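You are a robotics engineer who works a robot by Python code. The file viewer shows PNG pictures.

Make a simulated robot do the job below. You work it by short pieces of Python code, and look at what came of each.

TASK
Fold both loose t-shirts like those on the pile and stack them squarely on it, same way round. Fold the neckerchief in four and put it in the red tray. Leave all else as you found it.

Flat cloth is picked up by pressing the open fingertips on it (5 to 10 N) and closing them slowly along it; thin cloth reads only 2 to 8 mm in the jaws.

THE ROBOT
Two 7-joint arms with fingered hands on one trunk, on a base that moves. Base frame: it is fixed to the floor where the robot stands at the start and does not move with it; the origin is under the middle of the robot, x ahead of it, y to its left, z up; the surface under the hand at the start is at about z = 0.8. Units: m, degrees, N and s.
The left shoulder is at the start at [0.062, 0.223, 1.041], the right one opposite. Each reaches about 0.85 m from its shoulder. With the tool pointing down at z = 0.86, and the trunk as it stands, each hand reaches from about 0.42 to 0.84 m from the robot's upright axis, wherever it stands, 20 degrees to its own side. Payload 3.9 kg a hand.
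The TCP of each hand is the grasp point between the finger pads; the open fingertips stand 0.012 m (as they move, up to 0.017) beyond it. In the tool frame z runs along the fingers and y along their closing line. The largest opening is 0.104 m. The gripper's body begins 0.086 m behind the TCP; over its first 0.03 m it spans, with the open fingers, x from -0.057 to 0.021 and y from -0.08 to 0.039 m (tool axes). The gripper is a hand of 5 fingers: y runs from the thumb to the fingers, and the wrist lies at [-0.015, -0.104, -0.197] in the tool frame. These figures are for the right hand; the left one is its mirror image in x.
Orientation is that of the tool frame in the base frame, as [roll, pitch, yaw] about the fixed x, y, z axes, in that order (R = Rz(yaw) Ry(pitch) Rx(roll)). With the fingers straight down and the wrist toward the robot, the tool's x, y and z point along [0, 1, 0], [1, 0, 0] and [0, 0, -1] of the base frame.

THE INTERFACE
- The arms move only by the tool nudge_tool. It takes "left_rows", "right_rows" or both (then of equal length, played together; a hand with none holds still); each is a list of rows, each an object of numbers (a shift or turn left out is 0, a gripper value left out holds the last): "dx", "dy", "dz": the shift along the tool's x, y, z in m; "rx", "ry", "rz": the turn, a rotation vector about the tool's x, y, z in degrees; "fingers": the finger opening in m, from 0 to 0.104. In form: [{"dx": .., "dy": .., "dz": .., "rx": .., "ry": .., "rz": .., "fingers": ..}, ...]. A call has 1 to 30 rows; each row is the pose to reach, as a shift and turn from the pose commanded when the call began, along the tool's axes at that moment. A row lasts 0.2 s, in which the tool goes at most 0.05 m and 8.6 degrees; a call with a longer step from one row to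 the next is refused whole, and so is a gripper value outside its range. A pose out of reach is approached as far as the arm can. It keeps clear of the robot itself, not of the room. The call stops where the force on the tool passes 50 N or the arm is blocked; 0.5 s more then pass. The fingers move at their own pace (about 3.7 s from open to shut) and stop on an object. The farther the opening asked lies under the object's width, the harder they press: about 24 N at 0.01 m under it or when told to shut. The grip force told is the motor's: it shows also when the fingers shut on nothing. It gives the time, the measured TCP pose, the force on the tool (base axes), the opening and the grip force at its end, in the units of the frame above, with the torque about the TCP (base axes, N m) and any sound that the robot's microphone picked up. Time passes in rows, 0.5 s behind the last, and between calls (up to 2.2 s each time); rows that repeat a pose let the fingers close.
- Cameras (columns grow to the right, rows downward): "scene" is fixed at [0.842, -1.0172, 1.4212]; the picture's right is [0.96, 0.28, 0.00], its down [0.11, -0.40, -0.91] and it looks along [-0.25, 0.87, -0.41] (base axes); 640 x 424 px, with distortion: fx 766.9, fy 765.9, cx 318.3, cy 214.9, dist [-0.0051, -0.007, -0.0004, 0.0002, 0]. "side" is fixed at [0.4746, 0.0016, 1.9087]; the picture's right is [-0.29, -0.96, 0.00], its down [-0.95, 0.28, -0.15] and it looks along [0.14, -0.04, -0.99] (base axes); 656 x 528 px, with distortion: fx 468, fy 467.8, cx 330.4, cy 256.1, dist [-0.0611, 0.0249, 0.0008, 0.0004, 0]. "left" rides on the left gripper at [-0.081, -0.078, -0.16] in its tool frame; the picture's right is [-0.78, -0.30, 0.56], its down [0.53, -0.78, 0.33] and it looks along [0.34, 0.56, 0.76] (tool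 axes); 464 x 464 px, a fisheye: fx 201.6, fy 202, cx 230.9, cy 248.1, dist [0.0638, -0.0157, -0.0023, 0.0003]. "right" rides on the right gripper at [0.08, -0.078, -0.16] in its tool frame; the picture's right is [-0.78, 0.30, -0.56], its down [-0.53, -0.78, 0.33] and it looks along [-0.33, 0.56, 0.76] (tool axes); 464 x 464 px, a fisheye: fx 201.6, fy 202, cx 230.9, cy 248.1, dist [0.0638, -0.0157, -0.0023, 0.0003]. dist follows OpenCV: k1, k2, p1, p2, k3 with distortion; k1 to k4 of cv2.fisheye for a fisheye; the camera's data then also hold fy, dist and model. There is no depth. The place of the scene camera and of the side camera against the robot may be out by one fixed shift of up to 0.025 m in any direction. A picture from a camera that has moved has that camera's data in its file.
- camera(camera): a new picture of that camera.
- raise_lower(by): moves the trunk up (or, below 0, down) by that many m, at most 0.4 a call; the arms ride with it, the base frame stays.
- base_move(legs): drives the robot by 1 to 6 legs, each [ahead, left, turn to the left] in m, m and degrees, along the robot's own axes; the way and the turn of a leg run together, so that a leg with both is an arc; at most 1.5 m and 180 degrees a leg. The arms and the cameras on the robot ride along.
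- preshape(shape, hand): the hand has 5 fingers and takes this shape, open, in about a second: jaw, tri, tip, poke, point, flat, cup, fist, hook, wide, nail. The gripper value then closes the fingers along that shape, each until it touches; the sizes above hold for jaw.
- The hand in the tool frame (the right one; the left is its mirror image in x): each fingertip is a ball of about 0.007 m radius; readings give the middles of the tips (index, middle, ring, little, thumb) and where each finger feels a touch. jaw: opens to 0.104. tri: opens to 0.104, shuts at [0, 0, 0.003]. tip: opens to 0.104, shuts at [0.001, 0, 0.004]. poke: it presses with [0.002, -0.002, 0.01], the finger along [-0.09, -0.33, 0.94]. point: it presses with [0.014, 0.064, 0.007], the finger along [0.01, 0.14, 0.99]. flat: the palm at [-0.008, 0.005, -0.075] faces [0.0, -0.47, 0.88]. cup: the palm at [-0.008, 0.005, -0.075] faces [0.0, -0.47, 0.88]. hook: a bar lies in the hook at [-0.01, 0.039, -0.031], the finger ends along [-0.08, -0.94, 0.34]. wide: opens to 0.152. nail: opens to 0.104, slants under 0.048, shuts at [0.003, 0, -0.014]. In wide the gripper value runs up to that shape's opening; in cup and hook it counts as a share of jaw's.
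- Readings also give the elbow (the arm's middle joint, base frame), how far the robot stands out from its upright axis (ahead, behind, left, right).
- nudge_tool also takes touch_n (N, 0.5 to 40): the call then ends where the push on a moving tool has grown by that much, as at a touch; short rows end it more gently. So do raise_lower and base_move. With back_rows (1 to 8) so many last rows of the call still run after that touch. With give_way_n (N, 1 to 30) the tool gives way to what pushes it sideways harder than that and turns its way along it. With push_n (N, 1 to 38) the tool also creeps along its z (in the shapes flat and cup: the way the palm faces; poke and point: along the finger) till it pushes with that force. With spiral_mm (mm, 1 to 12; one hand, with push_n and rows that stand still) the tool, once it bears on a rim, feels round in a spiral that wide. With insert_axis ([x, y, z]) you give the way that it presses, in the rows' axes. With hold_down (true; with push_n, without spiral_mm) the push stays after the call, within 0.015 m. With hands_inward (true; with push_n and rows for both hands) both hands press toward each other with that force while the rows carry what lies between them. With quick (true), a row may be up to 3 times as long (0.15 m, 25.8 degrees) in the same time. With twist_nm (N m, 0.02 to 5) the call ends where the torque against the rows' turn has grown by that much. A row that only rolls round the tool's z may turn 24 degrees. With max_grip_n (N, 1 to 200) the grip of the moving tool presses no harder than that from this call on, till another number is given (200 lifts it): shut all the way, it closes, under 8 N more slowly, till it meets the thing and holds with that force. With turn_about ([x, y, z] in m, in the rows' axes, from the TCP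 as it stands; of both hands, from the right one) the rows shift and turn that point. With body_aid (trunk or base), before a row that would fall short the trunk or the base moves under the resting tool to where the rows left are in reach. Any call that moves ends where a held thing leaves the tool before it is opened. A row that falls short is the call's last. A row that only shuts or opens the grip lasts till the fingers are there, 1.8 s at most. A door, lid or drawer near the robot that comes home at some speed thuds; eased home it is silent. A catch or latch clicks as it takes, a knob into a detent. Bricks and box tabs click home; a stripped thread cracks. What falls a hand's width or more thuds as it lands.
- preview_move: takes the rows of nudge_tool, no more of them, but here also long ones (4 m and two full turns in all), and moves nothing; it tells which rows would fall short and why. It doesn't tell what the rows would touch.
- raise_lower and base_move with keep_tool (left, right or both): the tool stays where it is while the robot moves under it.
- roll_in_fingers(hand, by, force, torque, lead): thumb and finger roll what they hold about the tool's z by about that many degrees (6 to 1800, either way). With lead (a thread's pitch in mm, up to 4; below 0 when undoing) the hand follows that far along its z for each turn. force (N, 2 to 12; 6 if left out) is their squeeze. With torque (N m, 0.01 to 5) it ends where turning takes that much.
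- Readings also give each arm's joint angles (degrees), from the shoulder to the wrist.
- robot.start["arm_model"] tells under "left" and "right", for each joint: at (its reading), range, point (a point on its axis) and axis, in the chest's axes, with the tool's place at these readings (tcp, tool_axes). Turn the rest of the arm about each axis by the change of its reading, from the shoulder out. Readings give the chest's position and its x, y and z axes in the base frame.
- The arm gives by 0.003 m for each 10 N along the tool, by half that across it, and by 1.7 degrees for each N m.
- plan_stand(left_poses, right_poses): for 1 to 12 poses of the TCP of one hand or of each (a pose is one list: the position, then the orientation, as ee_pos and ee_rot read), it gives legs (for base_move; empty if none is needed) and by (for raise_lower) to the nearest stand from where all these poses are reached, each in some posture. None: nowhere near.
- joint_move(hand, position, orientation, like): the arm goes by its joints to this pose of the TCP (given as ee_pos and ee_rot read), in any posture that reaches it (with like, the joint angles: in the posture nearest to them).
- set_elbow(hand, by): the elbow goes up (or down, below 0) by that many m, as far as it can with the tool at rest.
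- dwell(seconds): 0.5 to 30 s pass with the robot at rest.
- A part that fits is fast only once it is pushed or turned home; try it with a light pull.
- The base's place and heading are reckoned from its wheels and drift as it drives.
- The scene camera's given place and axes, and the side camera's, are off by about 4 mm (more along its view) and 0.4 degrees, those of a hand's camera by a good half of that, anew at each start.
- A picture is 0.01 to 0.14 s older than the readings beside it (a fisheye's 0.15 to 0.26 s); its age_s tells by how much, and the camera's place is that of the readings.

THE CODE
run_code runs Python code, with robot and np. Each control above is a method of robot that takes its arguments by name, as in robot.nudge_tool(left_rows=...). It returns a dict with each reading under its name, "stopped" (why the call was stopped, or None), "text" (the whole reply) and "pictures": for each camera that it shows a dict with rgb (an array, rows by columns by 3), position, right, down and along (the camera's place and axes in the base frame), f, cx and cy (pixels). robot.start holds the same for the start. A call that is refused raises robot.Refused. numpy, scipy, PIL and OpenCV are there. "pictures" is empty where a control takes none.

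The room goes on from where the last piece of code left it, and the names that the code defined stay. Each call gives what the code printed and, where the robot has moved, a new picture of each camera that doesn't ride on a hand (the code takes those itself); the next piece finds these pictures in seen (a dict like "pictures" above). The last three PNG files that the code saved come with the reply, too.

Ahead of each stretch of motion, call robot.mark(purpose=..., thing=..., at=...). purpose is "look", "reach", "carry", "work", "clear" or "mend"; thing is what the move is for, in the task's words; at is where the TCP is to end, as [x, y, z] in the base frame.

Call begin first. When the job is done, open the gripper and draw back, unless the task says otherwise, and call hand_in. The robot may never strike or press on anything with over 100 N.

Request:
begin()

```text
The code runs in /workdir/runs/start0.
t: 0.0
left_ee_pos: [0.5189, 0.2304, 1.0087]
left_ee_rot: [-179.9, 0.1, 89.9]
left_force: [0.0, 0.0, 0.0]
left_moment: [0.0, 0.0, 0.0]
left_finger_gap: 0.1037
left_grip_force: 0.0
left_shape: jaw
left_fingertips: [[-0.0061, 0.0583, 0.0028], [0.0108, 0.0589, 0.0037], [0.028, 0.0599, 0.0008], [0.0435, 0.0561, -0.0187], [0.0009, -0.0589, 0.0016]]
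left_joint angles: [104.6, 52.8, -62.9, 111.3, 72.1, -96.7, 52.8]
left_elbow: [0.272, 0.473, 1.065]
right_ee_pos: [0.5426, -0.1519, 1.0396]
right_ee_rot: [-179.9, -0.1, 89.9]
right_force: [0.0, 0.0, 0.0]
right_moment: [0.0, 0.0, 0.0]
right_finger_gap: 0.1037
right_grip_force: 0.0
right_shape: jaw
right_fingertips: [[0.0059, 0.0581, 0.0033], [-0.0107, 0.0594, 0.0037], [-0.0276, 0.0582, 0.0001], [-0.0425, 0.0567, -0.0188], [0.0003, -0.0594, 0.0012]]
right_joint angles: [113.5, 39.1, -70.3, 102.3, -107.2, 97.6, -121.0]
right_elbow: [0.319, -0.415, 1.107]
trunk travel left (down, up): [-0.166, 0.225]
robot x, y, heading: [-0.0029, -0.0002, -0.1]
stands out: [0.62, 0.43, 0.55, 0.49]
chest position: [0.0246, 0.0004, 1.0471]
chest axes: [[0.9832, 0.0, -0.1823], [0.0, 1.0, -0.0004], [0.1823, 0.0004, 0.9832]]
at 0 s; pictures: scene, side
```

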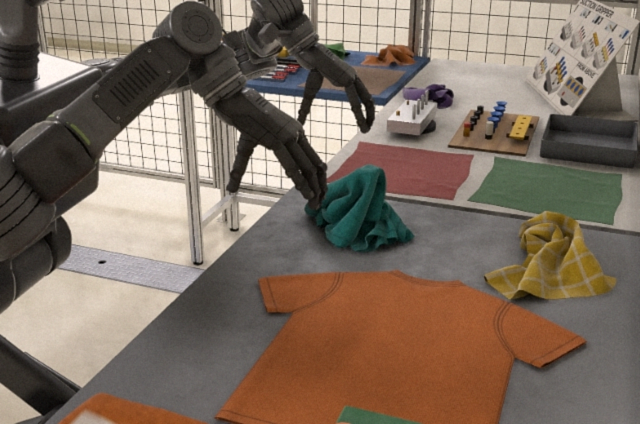

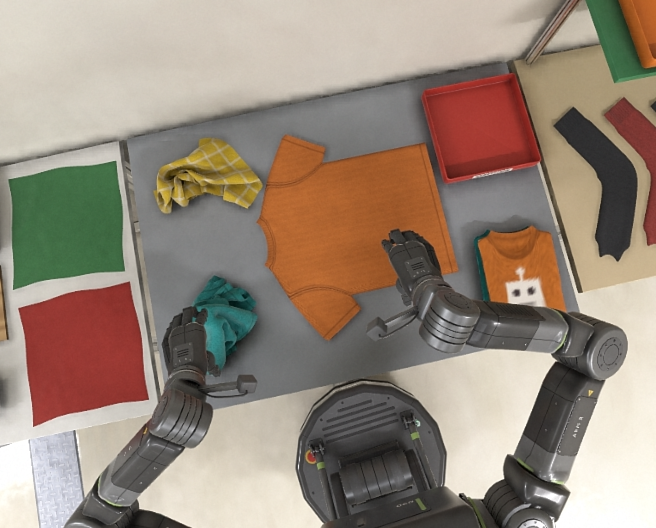

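```python
import numpy as np, cv2
from PIL import Image
print(robot.start.keys())
P={}
for c in ['scene','side','left','right']:
    r=robot.camera(camera=c)
    P[c]=r['pictures'][c]
    print(c,{k:v for k,v in P[c].items() if k!='rgb'})
def save(rgb,name,s=2,box=None):
    im=Image.fromarray(np.asarray(rgb).astype(np.uint8))
    if box: im=im.crop(box)
    im=im.resize((int(im.width*s),int(im.height*s)),Image.LANCZOS)
    im.save(name)
save(P['side']['rgb'],'side.png',2)
save(P['left']['rgb'],'left.png',2)
save(P['right']['rgb'],'right.png',2)
print(robot.start['arm_model'])
```

```text
dict_keys(['stopped', 'text', 't', 'left_ee_pos', 'left_ee_rot', 'left_force', 'left_moment', 'left_finger_gap', 'left_grip_force', 'left_shape', 'left_fingertips', 'left_joint angles', 'left_elbow', 'right_ee_pos', 'right_ee_rot', 'right_force', 'right_moment', 'right_finger_gap', 'right_grip_force', 'right_shape', 'right_fingertips', 'right_joint angles', 'right_elbow', 'trunk travel left (down, up)', 'robot x, y, heading', 'stands out', 'chest position', 'chest axes', 'pictures', 'arm_model'])
scene {'position': array([ 0.842 , -1.0172,  1.4212]), 'right': array([0.9609, 0.2769, 0.    ]), 'down': array([ 0.1148, -0.3983, -0.91  ]), 'along': array([-0.252 ,  0.8745, -0.4145]), 'f': 766.9, 'cx': 318.3, 'cy': 214.9, 'fy': 765.9, 'dist': array([-0.0051, -0.007 , -0.0004,  0.0002,  0.    ]), 'model': 'radial', 'age_s': 0.037}
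side {'position': array([4.7460e-01, 1.6000e-03, 1.9087e+00]), 'right': array([-0.2877, -0.9577,  0.    ]), 'down': array([-0.9471,  0.2846, -0.1484]), 'along': array([ 0.1421, -0.0427, -0.9889]), 'f': 468.0, 'cx': 330.4, 'cy': 256.1, 'fy': 467.8, 'dist': array([-0.0611,  0.0249,  0.0008,  0.0004,  0.    ]), 'model': 'radial', 'age_s': 0.038}
left {'position': array([0.4408, 0.1508, 1.1692]), 'right': array([-0.2965, -0.7774, -0.5547]), 'down': array([-0.7781,  0.5334, -0.3317]), 'along': array([ 0.5537,  0.3334, -0.7631]), 'f': 201.6, 'cx': 230.9, 'cy': 248.1, 'fy': 202.0, 'dist': array([ 0.0638, -0.0157, -0.0023,  0.0003]), 'model': 'fisheye', 'age_s': 0.232}
right {'position': array([ 0.4653, -0.0715,  1.2003]), 'right': array([ 0.2978, -0.7766,  0.5552]), 'down': array([-0.7771, -0.5349, -0.3314]), 'along': array([ 0.5543, -0.3328, -0.7629]), 'f': 201.6, 'cx': 230.9, 'cy': 248.1, 'fy': 202.0, 'dist': array([ 0.0638, -0.0157, -0.0023,  0.0003]), 'model': 'fisheye', 'age_s': 0.189}
{'left': {'at': [104.6, 52.84, -62.88, 111.34, 72.13, -96.73, 52.76], 'range': [[-66.0, 170.0], [-23.0, 147.0], [-147.0, 147.0], [2.0, 144.0], [-164.0, 164.0], [-115.0, 115.0], [-172.0, 172.0]], 'point': [[0.0375, 0.1531, 0.0004], [0.0375, 0.2226, 0.0004], [0.095, 0.301, 0.0155], [0.2403, 0.473, 0.0632], [0.2861, 0.4073, 0.1212], [0.3516, 0.2447, 0.2286], [0.3922, 0.2447, 0.1915]], 'axis': [[0.0001, -1.0, -0.0004], [-0.2543, -0.0004, 0.9671], [-0.5841, -0.7969, -0.1539], [0.5777, -0.2751, -0.7685], [-0.3184, 0.791, -0.5225], [-0.538, -0.6046, -0.5874], [-0.7378, 0.0007, 0.675]], 'slides': [False, False, False, False, False, False, False], 'tcp': [0.4904, 0.2296, 0.0538], 'tool_axes': [[0.001, 1.0, 0.0], [0.9831, -0.001, 0.1831], [0.1831, -0.0002, -0.9831]]}, 'right': {'at': [113.46, 39.07, -70.25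, 102.29, -107.19, 97.62, -120.99], 'range': [[-66.0, 170.0], [-23.0, 147.0], [-147.0, 147.0], [2.0, 144.0], [-164.0, 164.0], [-115.0, 115.0], [-172.0, 172.0]], 'point': [[0.0376, -0.154, 0.0003], [0.0376, -0.2235, 0.0002], [0.1075, -0.2854, 0.0307], [0.2788, -0.4154, 0.1129], [0.3184, -0.3425, 0.1667], [0.3693, -0.1681, 0.263], [0.4099, -0.168, 0.2259]], 'axis': [[0.0001, -1.0, -0.0004], [0.4003, 0.0004, -0.9164], [0.7115, -0.6303, 0.3105], [-0.5719, -0.2627, 0.7772], [0.2475, 0.848, 0.4687], [-0.5781, 0.5174, -0.6309], [0.7378, 0.0014, -0.675]], 'slides': [False, False, False, False, False, False, False], 'tcp': [0.5081, -0.1527, 0.0883], 'tool_axes': [[0.001, 1.0, 0.0032], [0.9831, -0.0015, 0.1831], [0.1831, 0.0029, -0.9831]]}}
at 0 s; pictures: side.png, left.png, right.png
```

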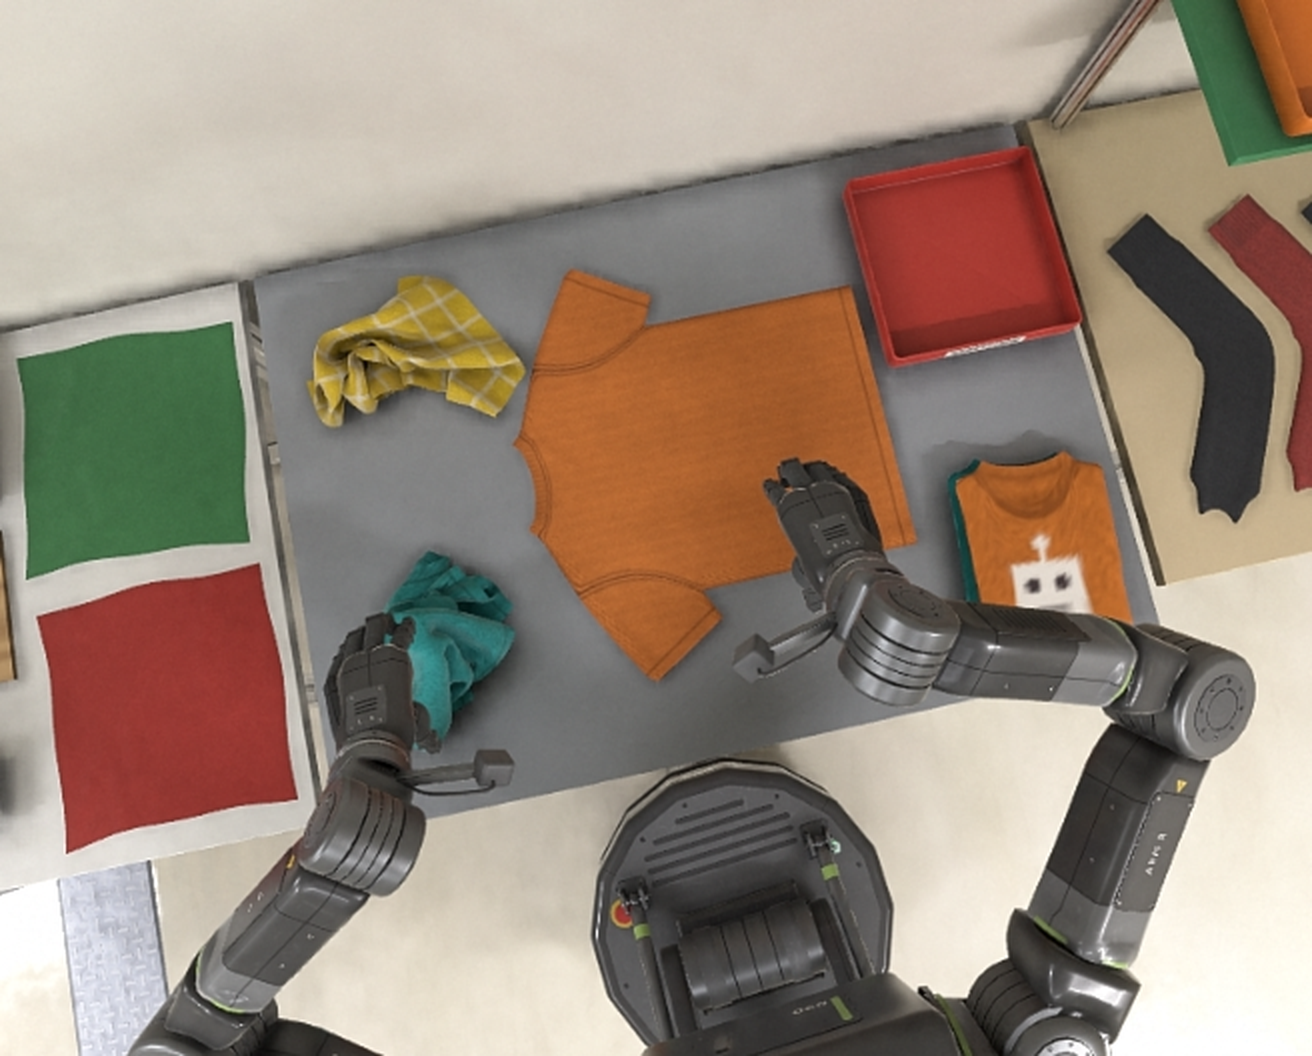

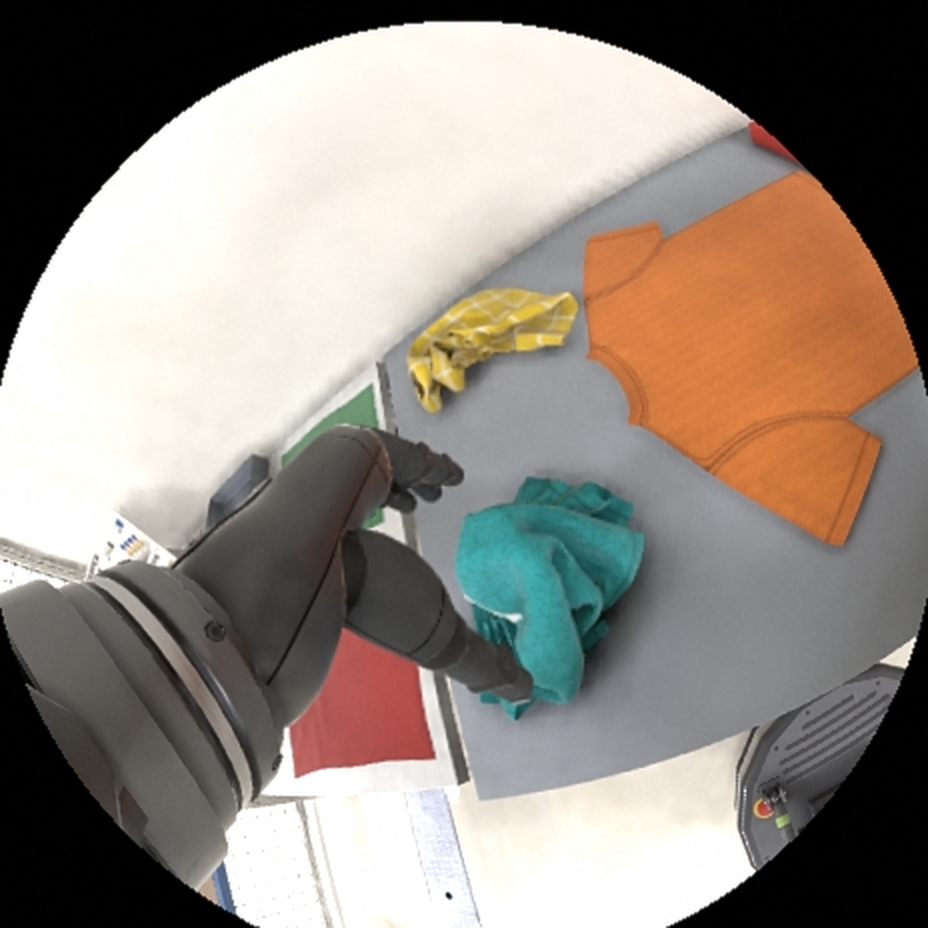

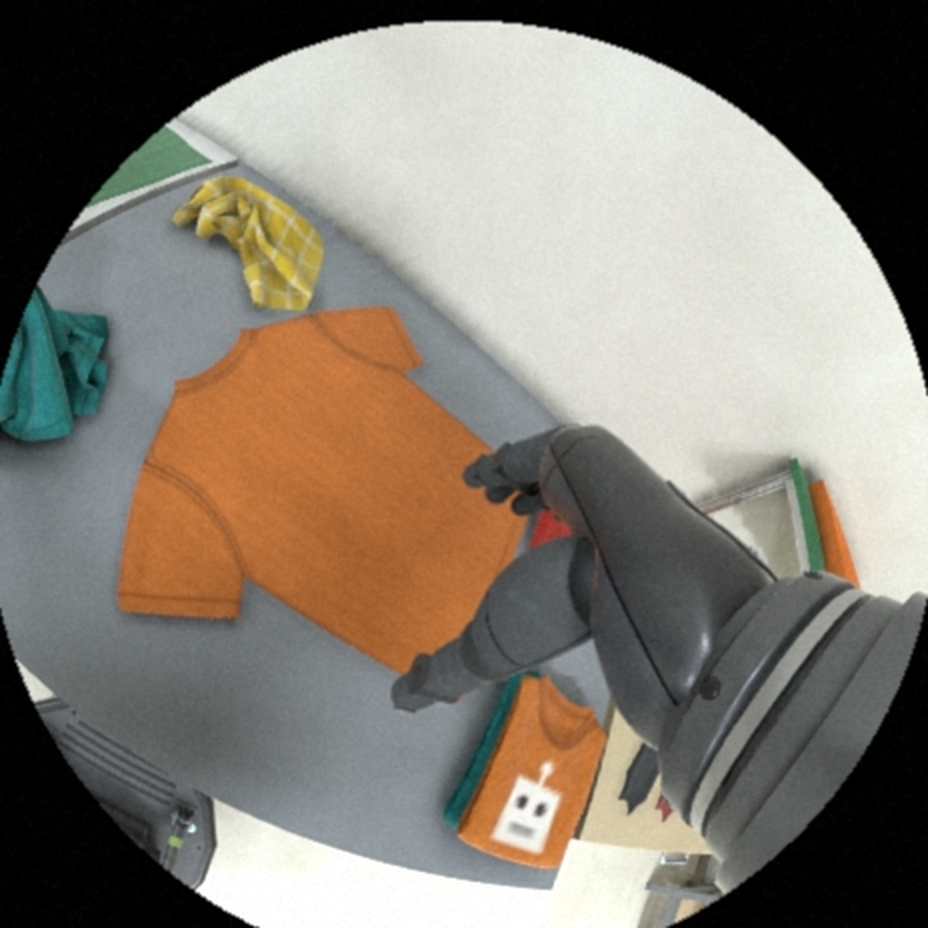

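```python
def camR(c): return np.array([c['right'],c['down'],c['along']])
def Kof(c): return np.array([[c['f'],0,c['cx']],[0,c.get('fy',c['f']),c['cy']],[0,0,1.]])
def proj(c,X):
    X=np.asarray(X,float).reshape(-1,3)
    Y=(X-c['position'])@camR(c).T
    d=np.asarray(c['dist'],float)
    if c['model']=='fisheye':
        r=np.hypot(Y[:,0],Y[:,1]); th=np.arctan2(r,Y[:,2])
        td=th*(1+d[0]*th**2+d[1]*th**4+d[2]*th**6+d[3]*th**8)
        s=td/np.maximum(r,1e-9)
        u=np.c_[Y[:,0]*s*c['f']+c['cx'],Y[:,1]*s*c['fy']+c['cy']]
        u[th>1.3]=-1000
        return u
    x=Y[:,0]/Y[:,2];y=Y[:,1]/Y[:,2];r2=x*x+y*y
    k=1+d[0]*r2+d[1]*r2**2+d[4]*r2**3
    xd=x*k+2*d[2]*x*y+d[3]*(r2+2*x*x); yd=y*k+d[2]*(r2+2*y*y)+2*d[3]*x*y
    u=np.c_[xd*c['f']+c['cx'],yd*c['fy']+c['cy']]
    u[(Y[:,2]<=0)|(r2>1.5)]=-1000
    return u
def ray(c,uv):
    uv=np.asarray(uv,float).reshape(-1,1,2)
    if c['model']=='fisheye': n=cv2.fisheye.undistortPoints(uv,Kof(c),np.asarray(c['dist'],float))
    else: n=cv2.undistortPoints(uv,Kof(c),np.asarray(c['dist'],float))
    n=n.reshape(-1,2); d=np.c_[n,np.ones(len(n))]@camR(c)
    return d/np.linalg.norm(d,axis=1,keepdims=True)
def onz(c,uv,z):
    d=ray(c,uv); t=(z-c['position'][2])/d[:,2]
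    return c['position']+d*t[:,None]
def tri(obs):
    A=np.zeros((3,3));b=np.zeros(3)
    for c,uv in obs:
        d=ray(c,uv)[0];M=np.eye(3)-np.outer(d,d);A+=M;b+=M@c['position']
    X=np.linalg.solve(A,b)
    return X,[np.round(proj(c,X)[0]-uv,1) for c,uv in obs]
def ortho(c,z=0.8,xr=(0.2,1.05),yr=(-0.65,0.55),ppm=1000,grid=0.05,name=None,pts=None):
    xs=np.arange(xr[1],xr[0],-1/ppm); ys=np.arange(yr[1],yr[0],-1/ppm)
    Yg,Xg=np.meshgrid(ys,xs)
    u=proj(c,np.c_[Xg.ravel(),Yg.ravel(),np.full(Xg.size,z)]).astype(np.float32)
    im=cv2.remap(np.asarray(c['rgb']).astype(np.uint8),u[:,0].reshape(Xg.shape),u[:,1].reshape(Xg.shape),cv2.INTER_CUBIC)
    if grid:
        ov=im.copy()
        for x in np.arange(np.ceil(xr[0]/grid)*grid,xr[1],grid):
            r=int(round((xr[1]-x)*ppm)); cv2.line(ov,(0,r),(im.shape[1],r),(255,255,255),1)
        for y in np.arange(np.ceil(yr[0]/grid)*grid,yr[1],grid):
            q=int(round((yr[1]-y)*ppm)); cv2.line(ov,(q,0),(q,im.shape[0]),(255,255,255),1)
        im=cv2.addWeighted(im,0.78,ov,0.22,0)
        for x in np.arange(np.ceil(xr[0]/grid)*grid,xr[1],grid):
            r=int(round((xr[1]-x)*ppm)); cv2.putText(im,'%.2f'%x,(2,r-2),0,0.42,(0,0,255),1,cv2.LINE_AA)
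        for y in np.arange(np.ceil(yr[0]/grid)*grid,yr[1],grid):
            q=int(round((yr[1]-y)*ppm)); cv2.putText(im,'%.2f'%y,(q-16,12),0,0.42,(0,0,255),1,cv2.LINE_AA)
    if pts is not None:
        for p in pts: cv2.circle(im,(int((yr[1]-p[1])*ppm),int((xr[1]-p[0])*ppm)),4,(255,0,255),1,cv2.LINE_AA)
    if name: Image.fromarray(im).save(name)
    return im
np.set_printoptions(precision=4,suppress=True)
P0=P
# triangulate sleeve corners
print(tri([(P['side'],(658/2-.25,681/2-.25)),(P['left'],(841/2-.25,547/2-.25)),(P['right'],(119/2-.25,611/2-.25)),(P['scene'],(259,278))]))
print(tri([(P['left'],(841/2-.25,547/2-.25)),(P['right'],(119/2-.25,611/2-.25))]))
print(tri([(P['left'],(882/2-.25,437/2-.25)),(P['right'],(239/2-.25,618/2-.25))]))
print(tri([(P['left'],(659/2-.25,223/2-.25)),(P['right'],(424/2-.25,365/2-.25))]))
ortho(P['side'],name='o1.png');ortho(P['right'],name='o2.png');ortho(P['left'],name='o3.png')
```

```text
(array([0.4471, 0.0149, 0.8061]), [array([-0.4, -0.9]), array([1.7, 1.9]), array([0., 1.]), array([ 2.2, -0.2])])
(array([0.4499, 0.0158, 0.807 ]), [array([0.5, 0.6]), array([ 0.3, -0.7])])
(array([ 0.5008, -0.0809,  0.8079]), [array([0.5, 0.6]), array([ 0.3, -0.7])])
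(array([ 0.905 , -0.1148,  0.8029]), [array([-0.5, -0.5]), array([-0.4,  0.7])])
at 0 s; pictures: o1.png, o2.png, o3.png
```

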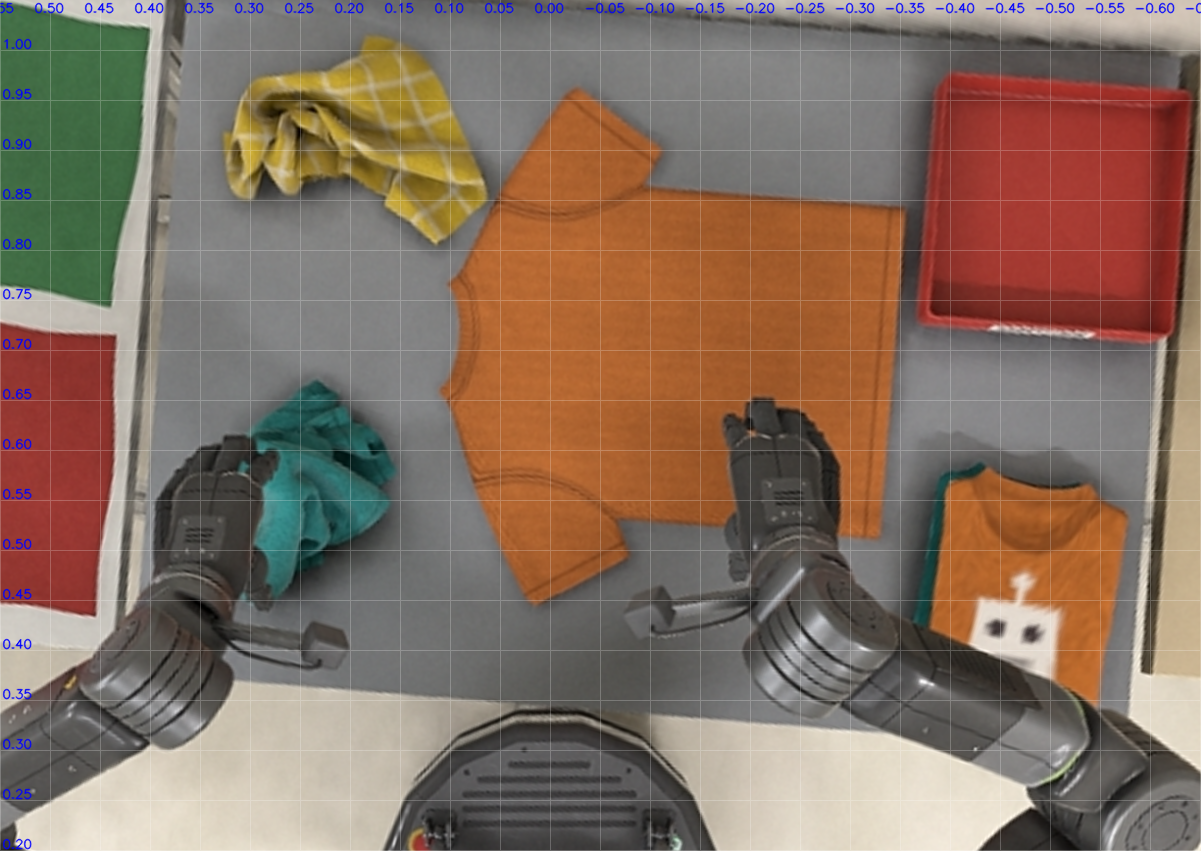

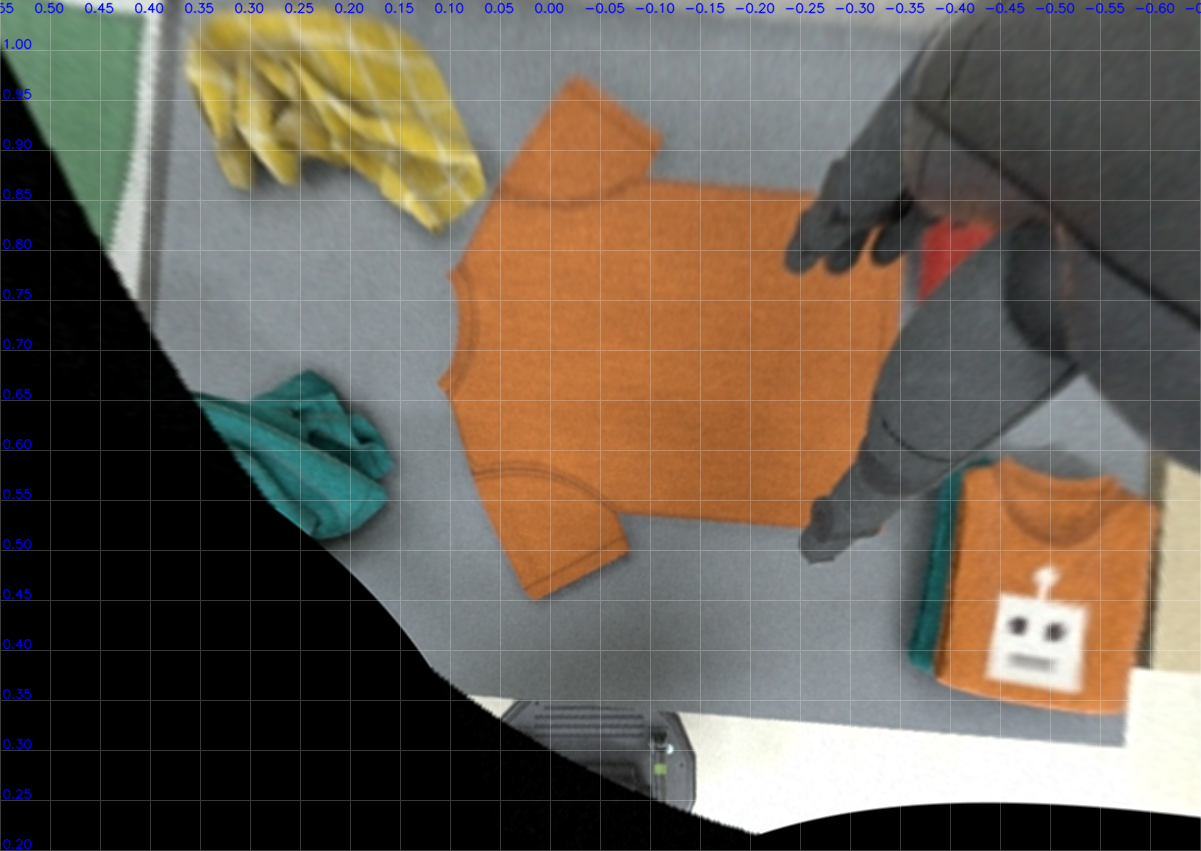

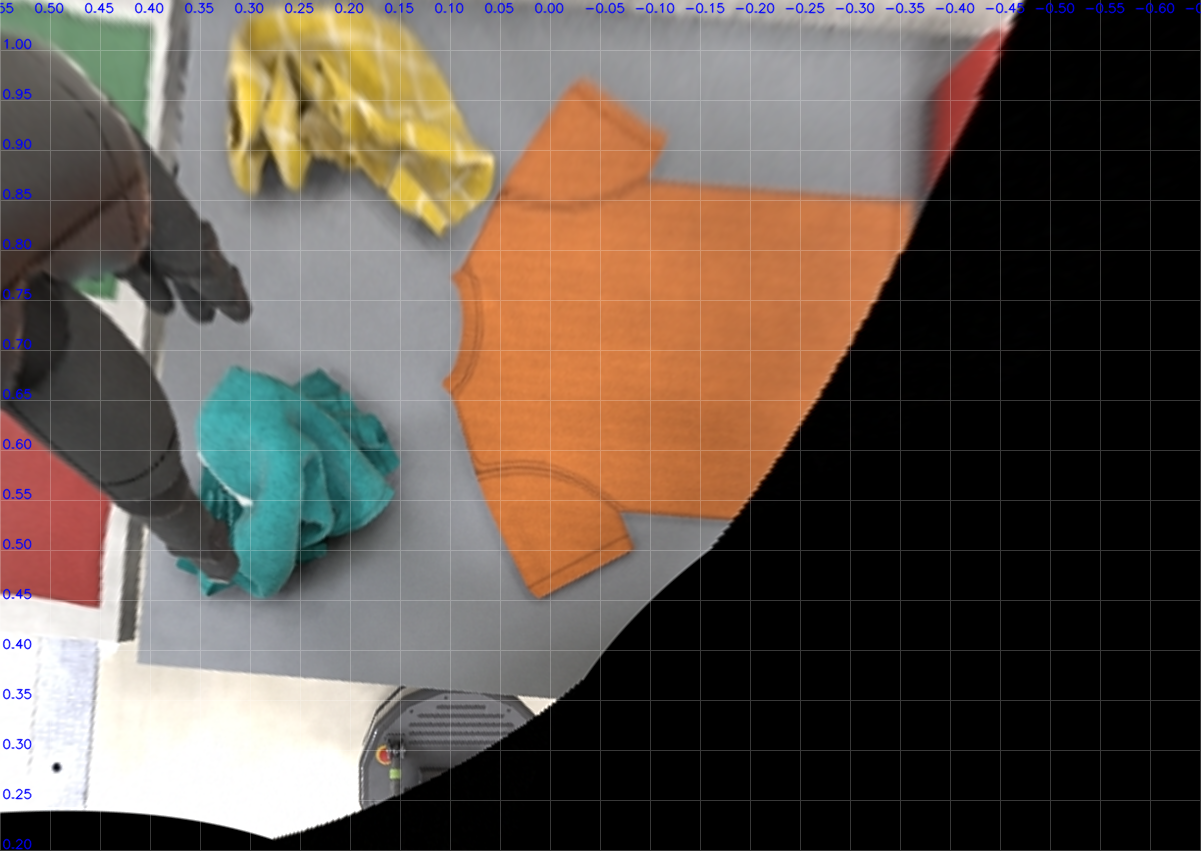

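```python
def avg(cam,n=6):
    ims=[]
    for i in range(n):
        c=robot.camera(camera=cam)['pictures'][cam]; ims.append(np.asarray(c['rgb'],float))
    c=dict(c); c['rgb']=np.clip(np.mean(ims,0),0,255).astype(np.uint8); return c
P={k:avg(k) for k in ['scene','side','left','right']}
P0=P
save(P['scene']['rgb'],'a.png',2.2)
save(P['right']['rgb'],'b.png',7,(205,320,325,450))
save(P['side']['rgb'],'c.png',7,(440,190,600,340))
```

```text
at 0 s; pictures: a.png, b.png, c.png
```

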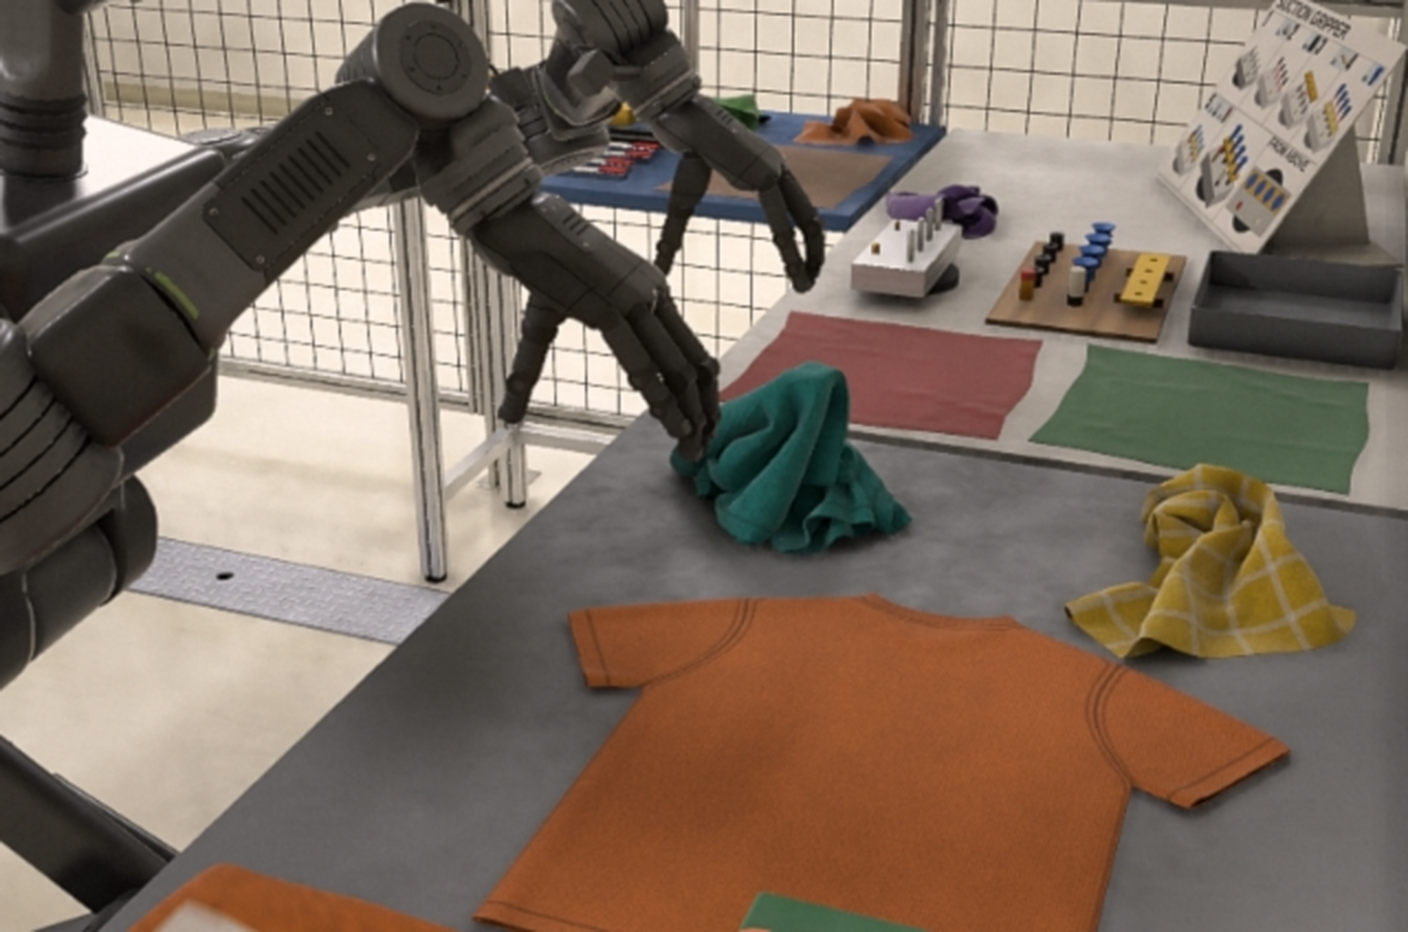

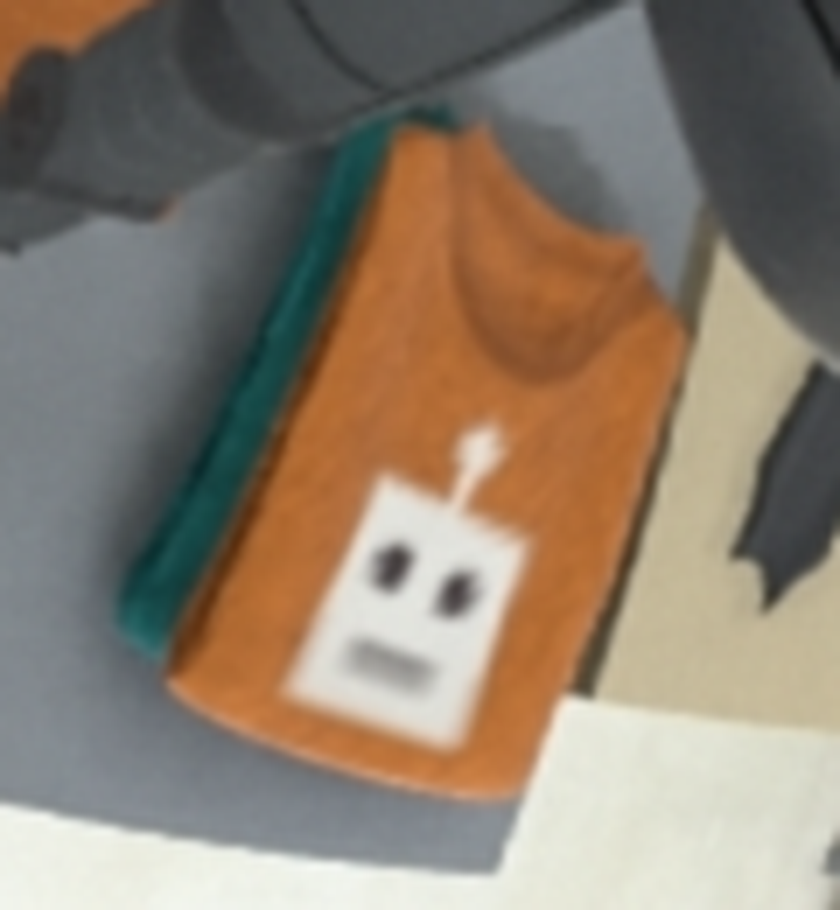

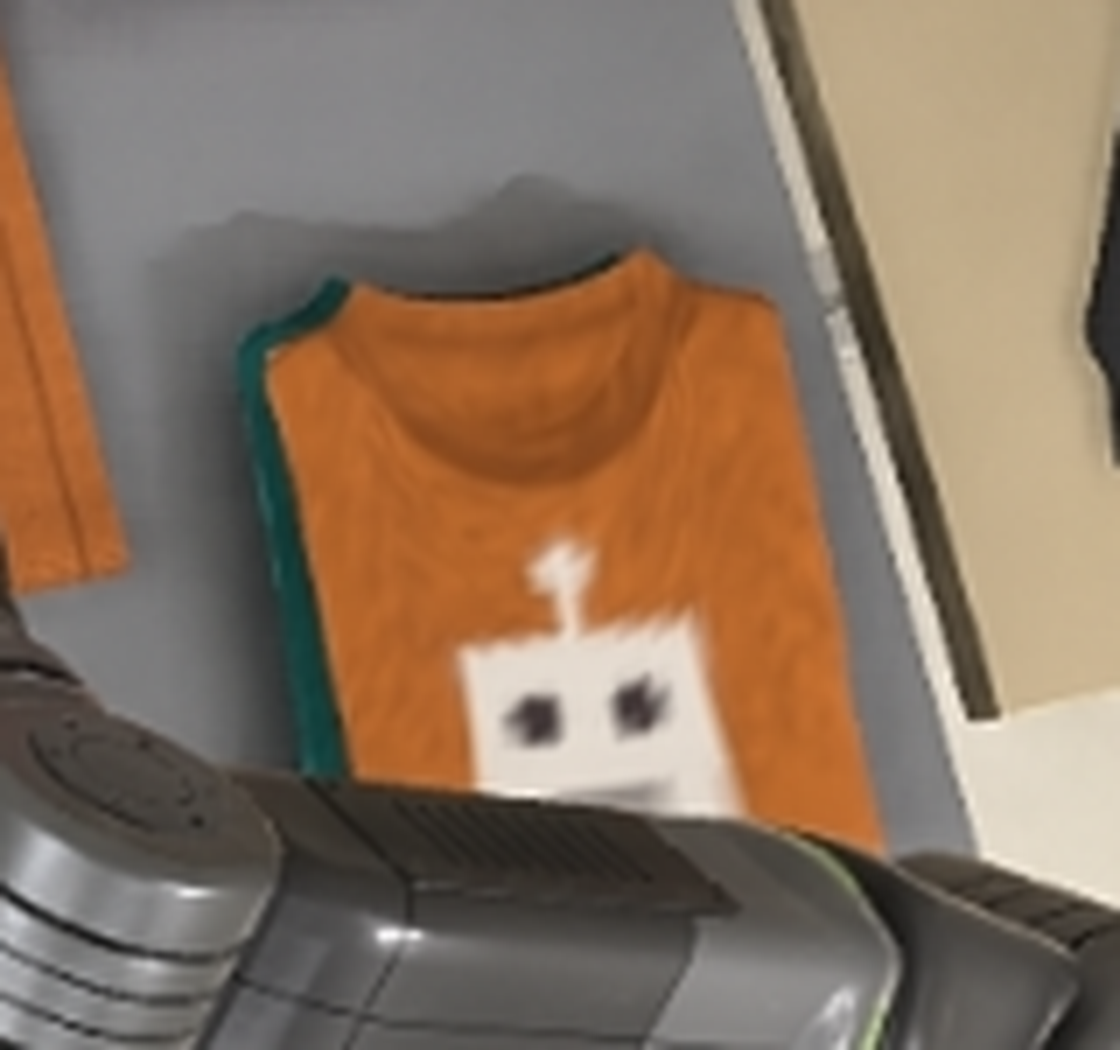

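```python
from scipy.spatial.transform import Rotation as Rot
from scipy.optimize import least_squares
from scipy import ndimage as ndi
def orange_sdf(c):
    rgb=c['rgb'].astype(float)
    s=(rgb[...,0]-rgb[...,2])/(rgb.sum(-1)+1)
    return s
def subcontour(c,thr=0.15,seed=None):
    s=(c['rgb'][...,0].astype(float)-c['rgb'][...,2]); 
    hsv=cv2.cvtColor(c['rgb'],cv2.COLOR_RGB2HSV)
    up=cv2.resize(s,None,fx=4,fy=4,interpolation=cv2.INTER_CUBIC)
    u=proj(c,[seed])[0]
    m=up>0.5*s[int(u[1]),int(u[0])]
    lab,n=ndi.label(m); m=lab==lab[int(u[1]*4),int(u[0]*4)]
    cs,_=cv2.findContours(m.astype(np.uint8),cv2.RETR_EXTERNAL,cv2.CHAIN_APPROX_NONE)
    return (cs[0].reshape(-1,2)+.5)/4-.5
C={k:subcontour(P[k],seed=[0.7,-0.05,0.8]) for k in P}
def adj(c,p):
    c=dict(c); R=Rot.from_rotvec(np.radians(p[3:6])).as_matrix()
    c['position']=c['position']+p[:3]
    for k in ['right','down','along']: c[k]=R@c[k]
    return c
from scipy.spatial import cKDTree
def valid(k,X):
    ok=np.ones(len(X),bool)
    if k=='side': ok&=~((X[:,1]<-0.16)&(X[:,1]>-0.31)&(X[:,0]<0.68))
    if k=='right': ok&=X[:,1]>-0.22
    if k=='left': ok&=(X[:,1]>-0.15)|((X[:,0]>0.84)&(X[:,1]>-0.33))
    if k=='scene': ok&=X[:,1]>-0.2
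    ok&=~((X[:,1]>0.03)&(X[:,0]>0.82))
    return ok
C={k:C[k][valid(k,onz(P[k],C[k],0.804))] for k in C}
ks=['side','scene','left','right']
def res(p):
    z=p[0]; cams={k:adj(P[k],p[1+6*i:7+6*i]) for i,k in enumerate(ks)}
    X={k:onz(cams[k],C[k],z)[:,:2] for k in ks}
    T=cKDTree(X['side']); r=[]
    for k in ks[1:]:
        d,i=T.query(X[k][::6]); r.append(d/0.0015/np.sqrt(len(d)/20))
    sig=np.r_[[.012]*3+[.4]*3,[.012]*3+[.4]*3,[.002]*3+[.25]*3,[.002]*3+[.25]*3]
    return np.r_[np.concatenate(r),p[1:]/sig]
p0=np.zeros(25);p0[0]=0.804
sol=least_squares(res,p0,loss='soft_l1',x_scale=np.r_[.01,([.01]*3+[.4]*3)*4],diff_step=None)
print(sol.x[0],sol.x[1:].reshape(4,6),sol.cost)
CAL={k:sol.x[1+6*i:7+6*i] for i,k in enumerate(ks)}
Pc={k:adj(P[k],CAL[k]) for k in ks}
def b2(u,v): return (205+(u+.5)/7-.5,320+(v+.5)/7-.5)
def c2(u,v): return (440+(u+.5)/7-.5,190+(v+.5)/7-.5)
for nm,a,b in [('eyeL',(392,566),(535,718)),('eyeR',(457,593),(643,705)),('ant',(481,447),(561,570)),('collarR',(640,238),(642,248)),('collarL',(482,120),(349,284)),('shR',(688,335),(777,302)),('shL',(394,128),(266,356))]:
    print(nm,tri([(Pc['right'],b2(*a)),(Pc['side'],c2(*b))]))
ortho(Pc['side'],z=0.84,xr=(0.28,0.66),yr=(-0.64,-0.28),ppm=2400,grid=0.02,name='a.png')
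ortho(Pc['right'],z=0.84,xr=(0.28,0.66),yr=(-0.64,-0.28),ppm=2400,grid=0.02,name='b.png')
ortho(Pc['side'],z=sol.x[0],xr=(0.40,1.0),yr=(-0.40,0.16),ppm=1800,grid=0.02*2.5,name='c.png')
```

```text
0.811279967157532 [[ 0.0127 -0.0024 -0.0076 -0.0306  0.3507 -0.012 ]
 [ 0.0009  0.0132  0.0057 -0.3117  0.0269 -0.2979]
 [-0.0003 -0.0009  0.0021 -0.3387 -0.0142  0.1109]
 [ 0.      0.0007 -0.002  -0.0335 -0.2542 -0.0537]] 108.97997590815608
eyeL (array([ 0.4303, -0.4327,  0.8329]), [array([ 0.1, -0.3]), array([0.1, 0.3])])
eyeR (array([ 0.4239, -0.4708,  0.8286]), [array([ 0. , -0.1]), array([0. , 0.1])])
ant (array([ 0.4752, -0.4571,  0.8345]), [array([-0. ,  0.2]), array([-0.1, -0.2])])
collarR (array([ 0.569 , -0.5243,  0.8286]), [array([-0. , -0.2]), array([0.1, 0.1])])
collarL (array([ 0.5858, -0.4226,  0.8317]), [array([-0. , -0.1]), array([0.1, 0.1])])
shR (array([ 0.5377, -0.5597,  0.8339]), [array([ 0. , -0.3]), array([0.2, 0.3])])
shL (array([ 0.5716, -0.3896,  0.8251]), [array([-0. ,  0.1]), array([-0. , -0.1])])
at 0 s; pictures: a.png, b.png, c.png
```

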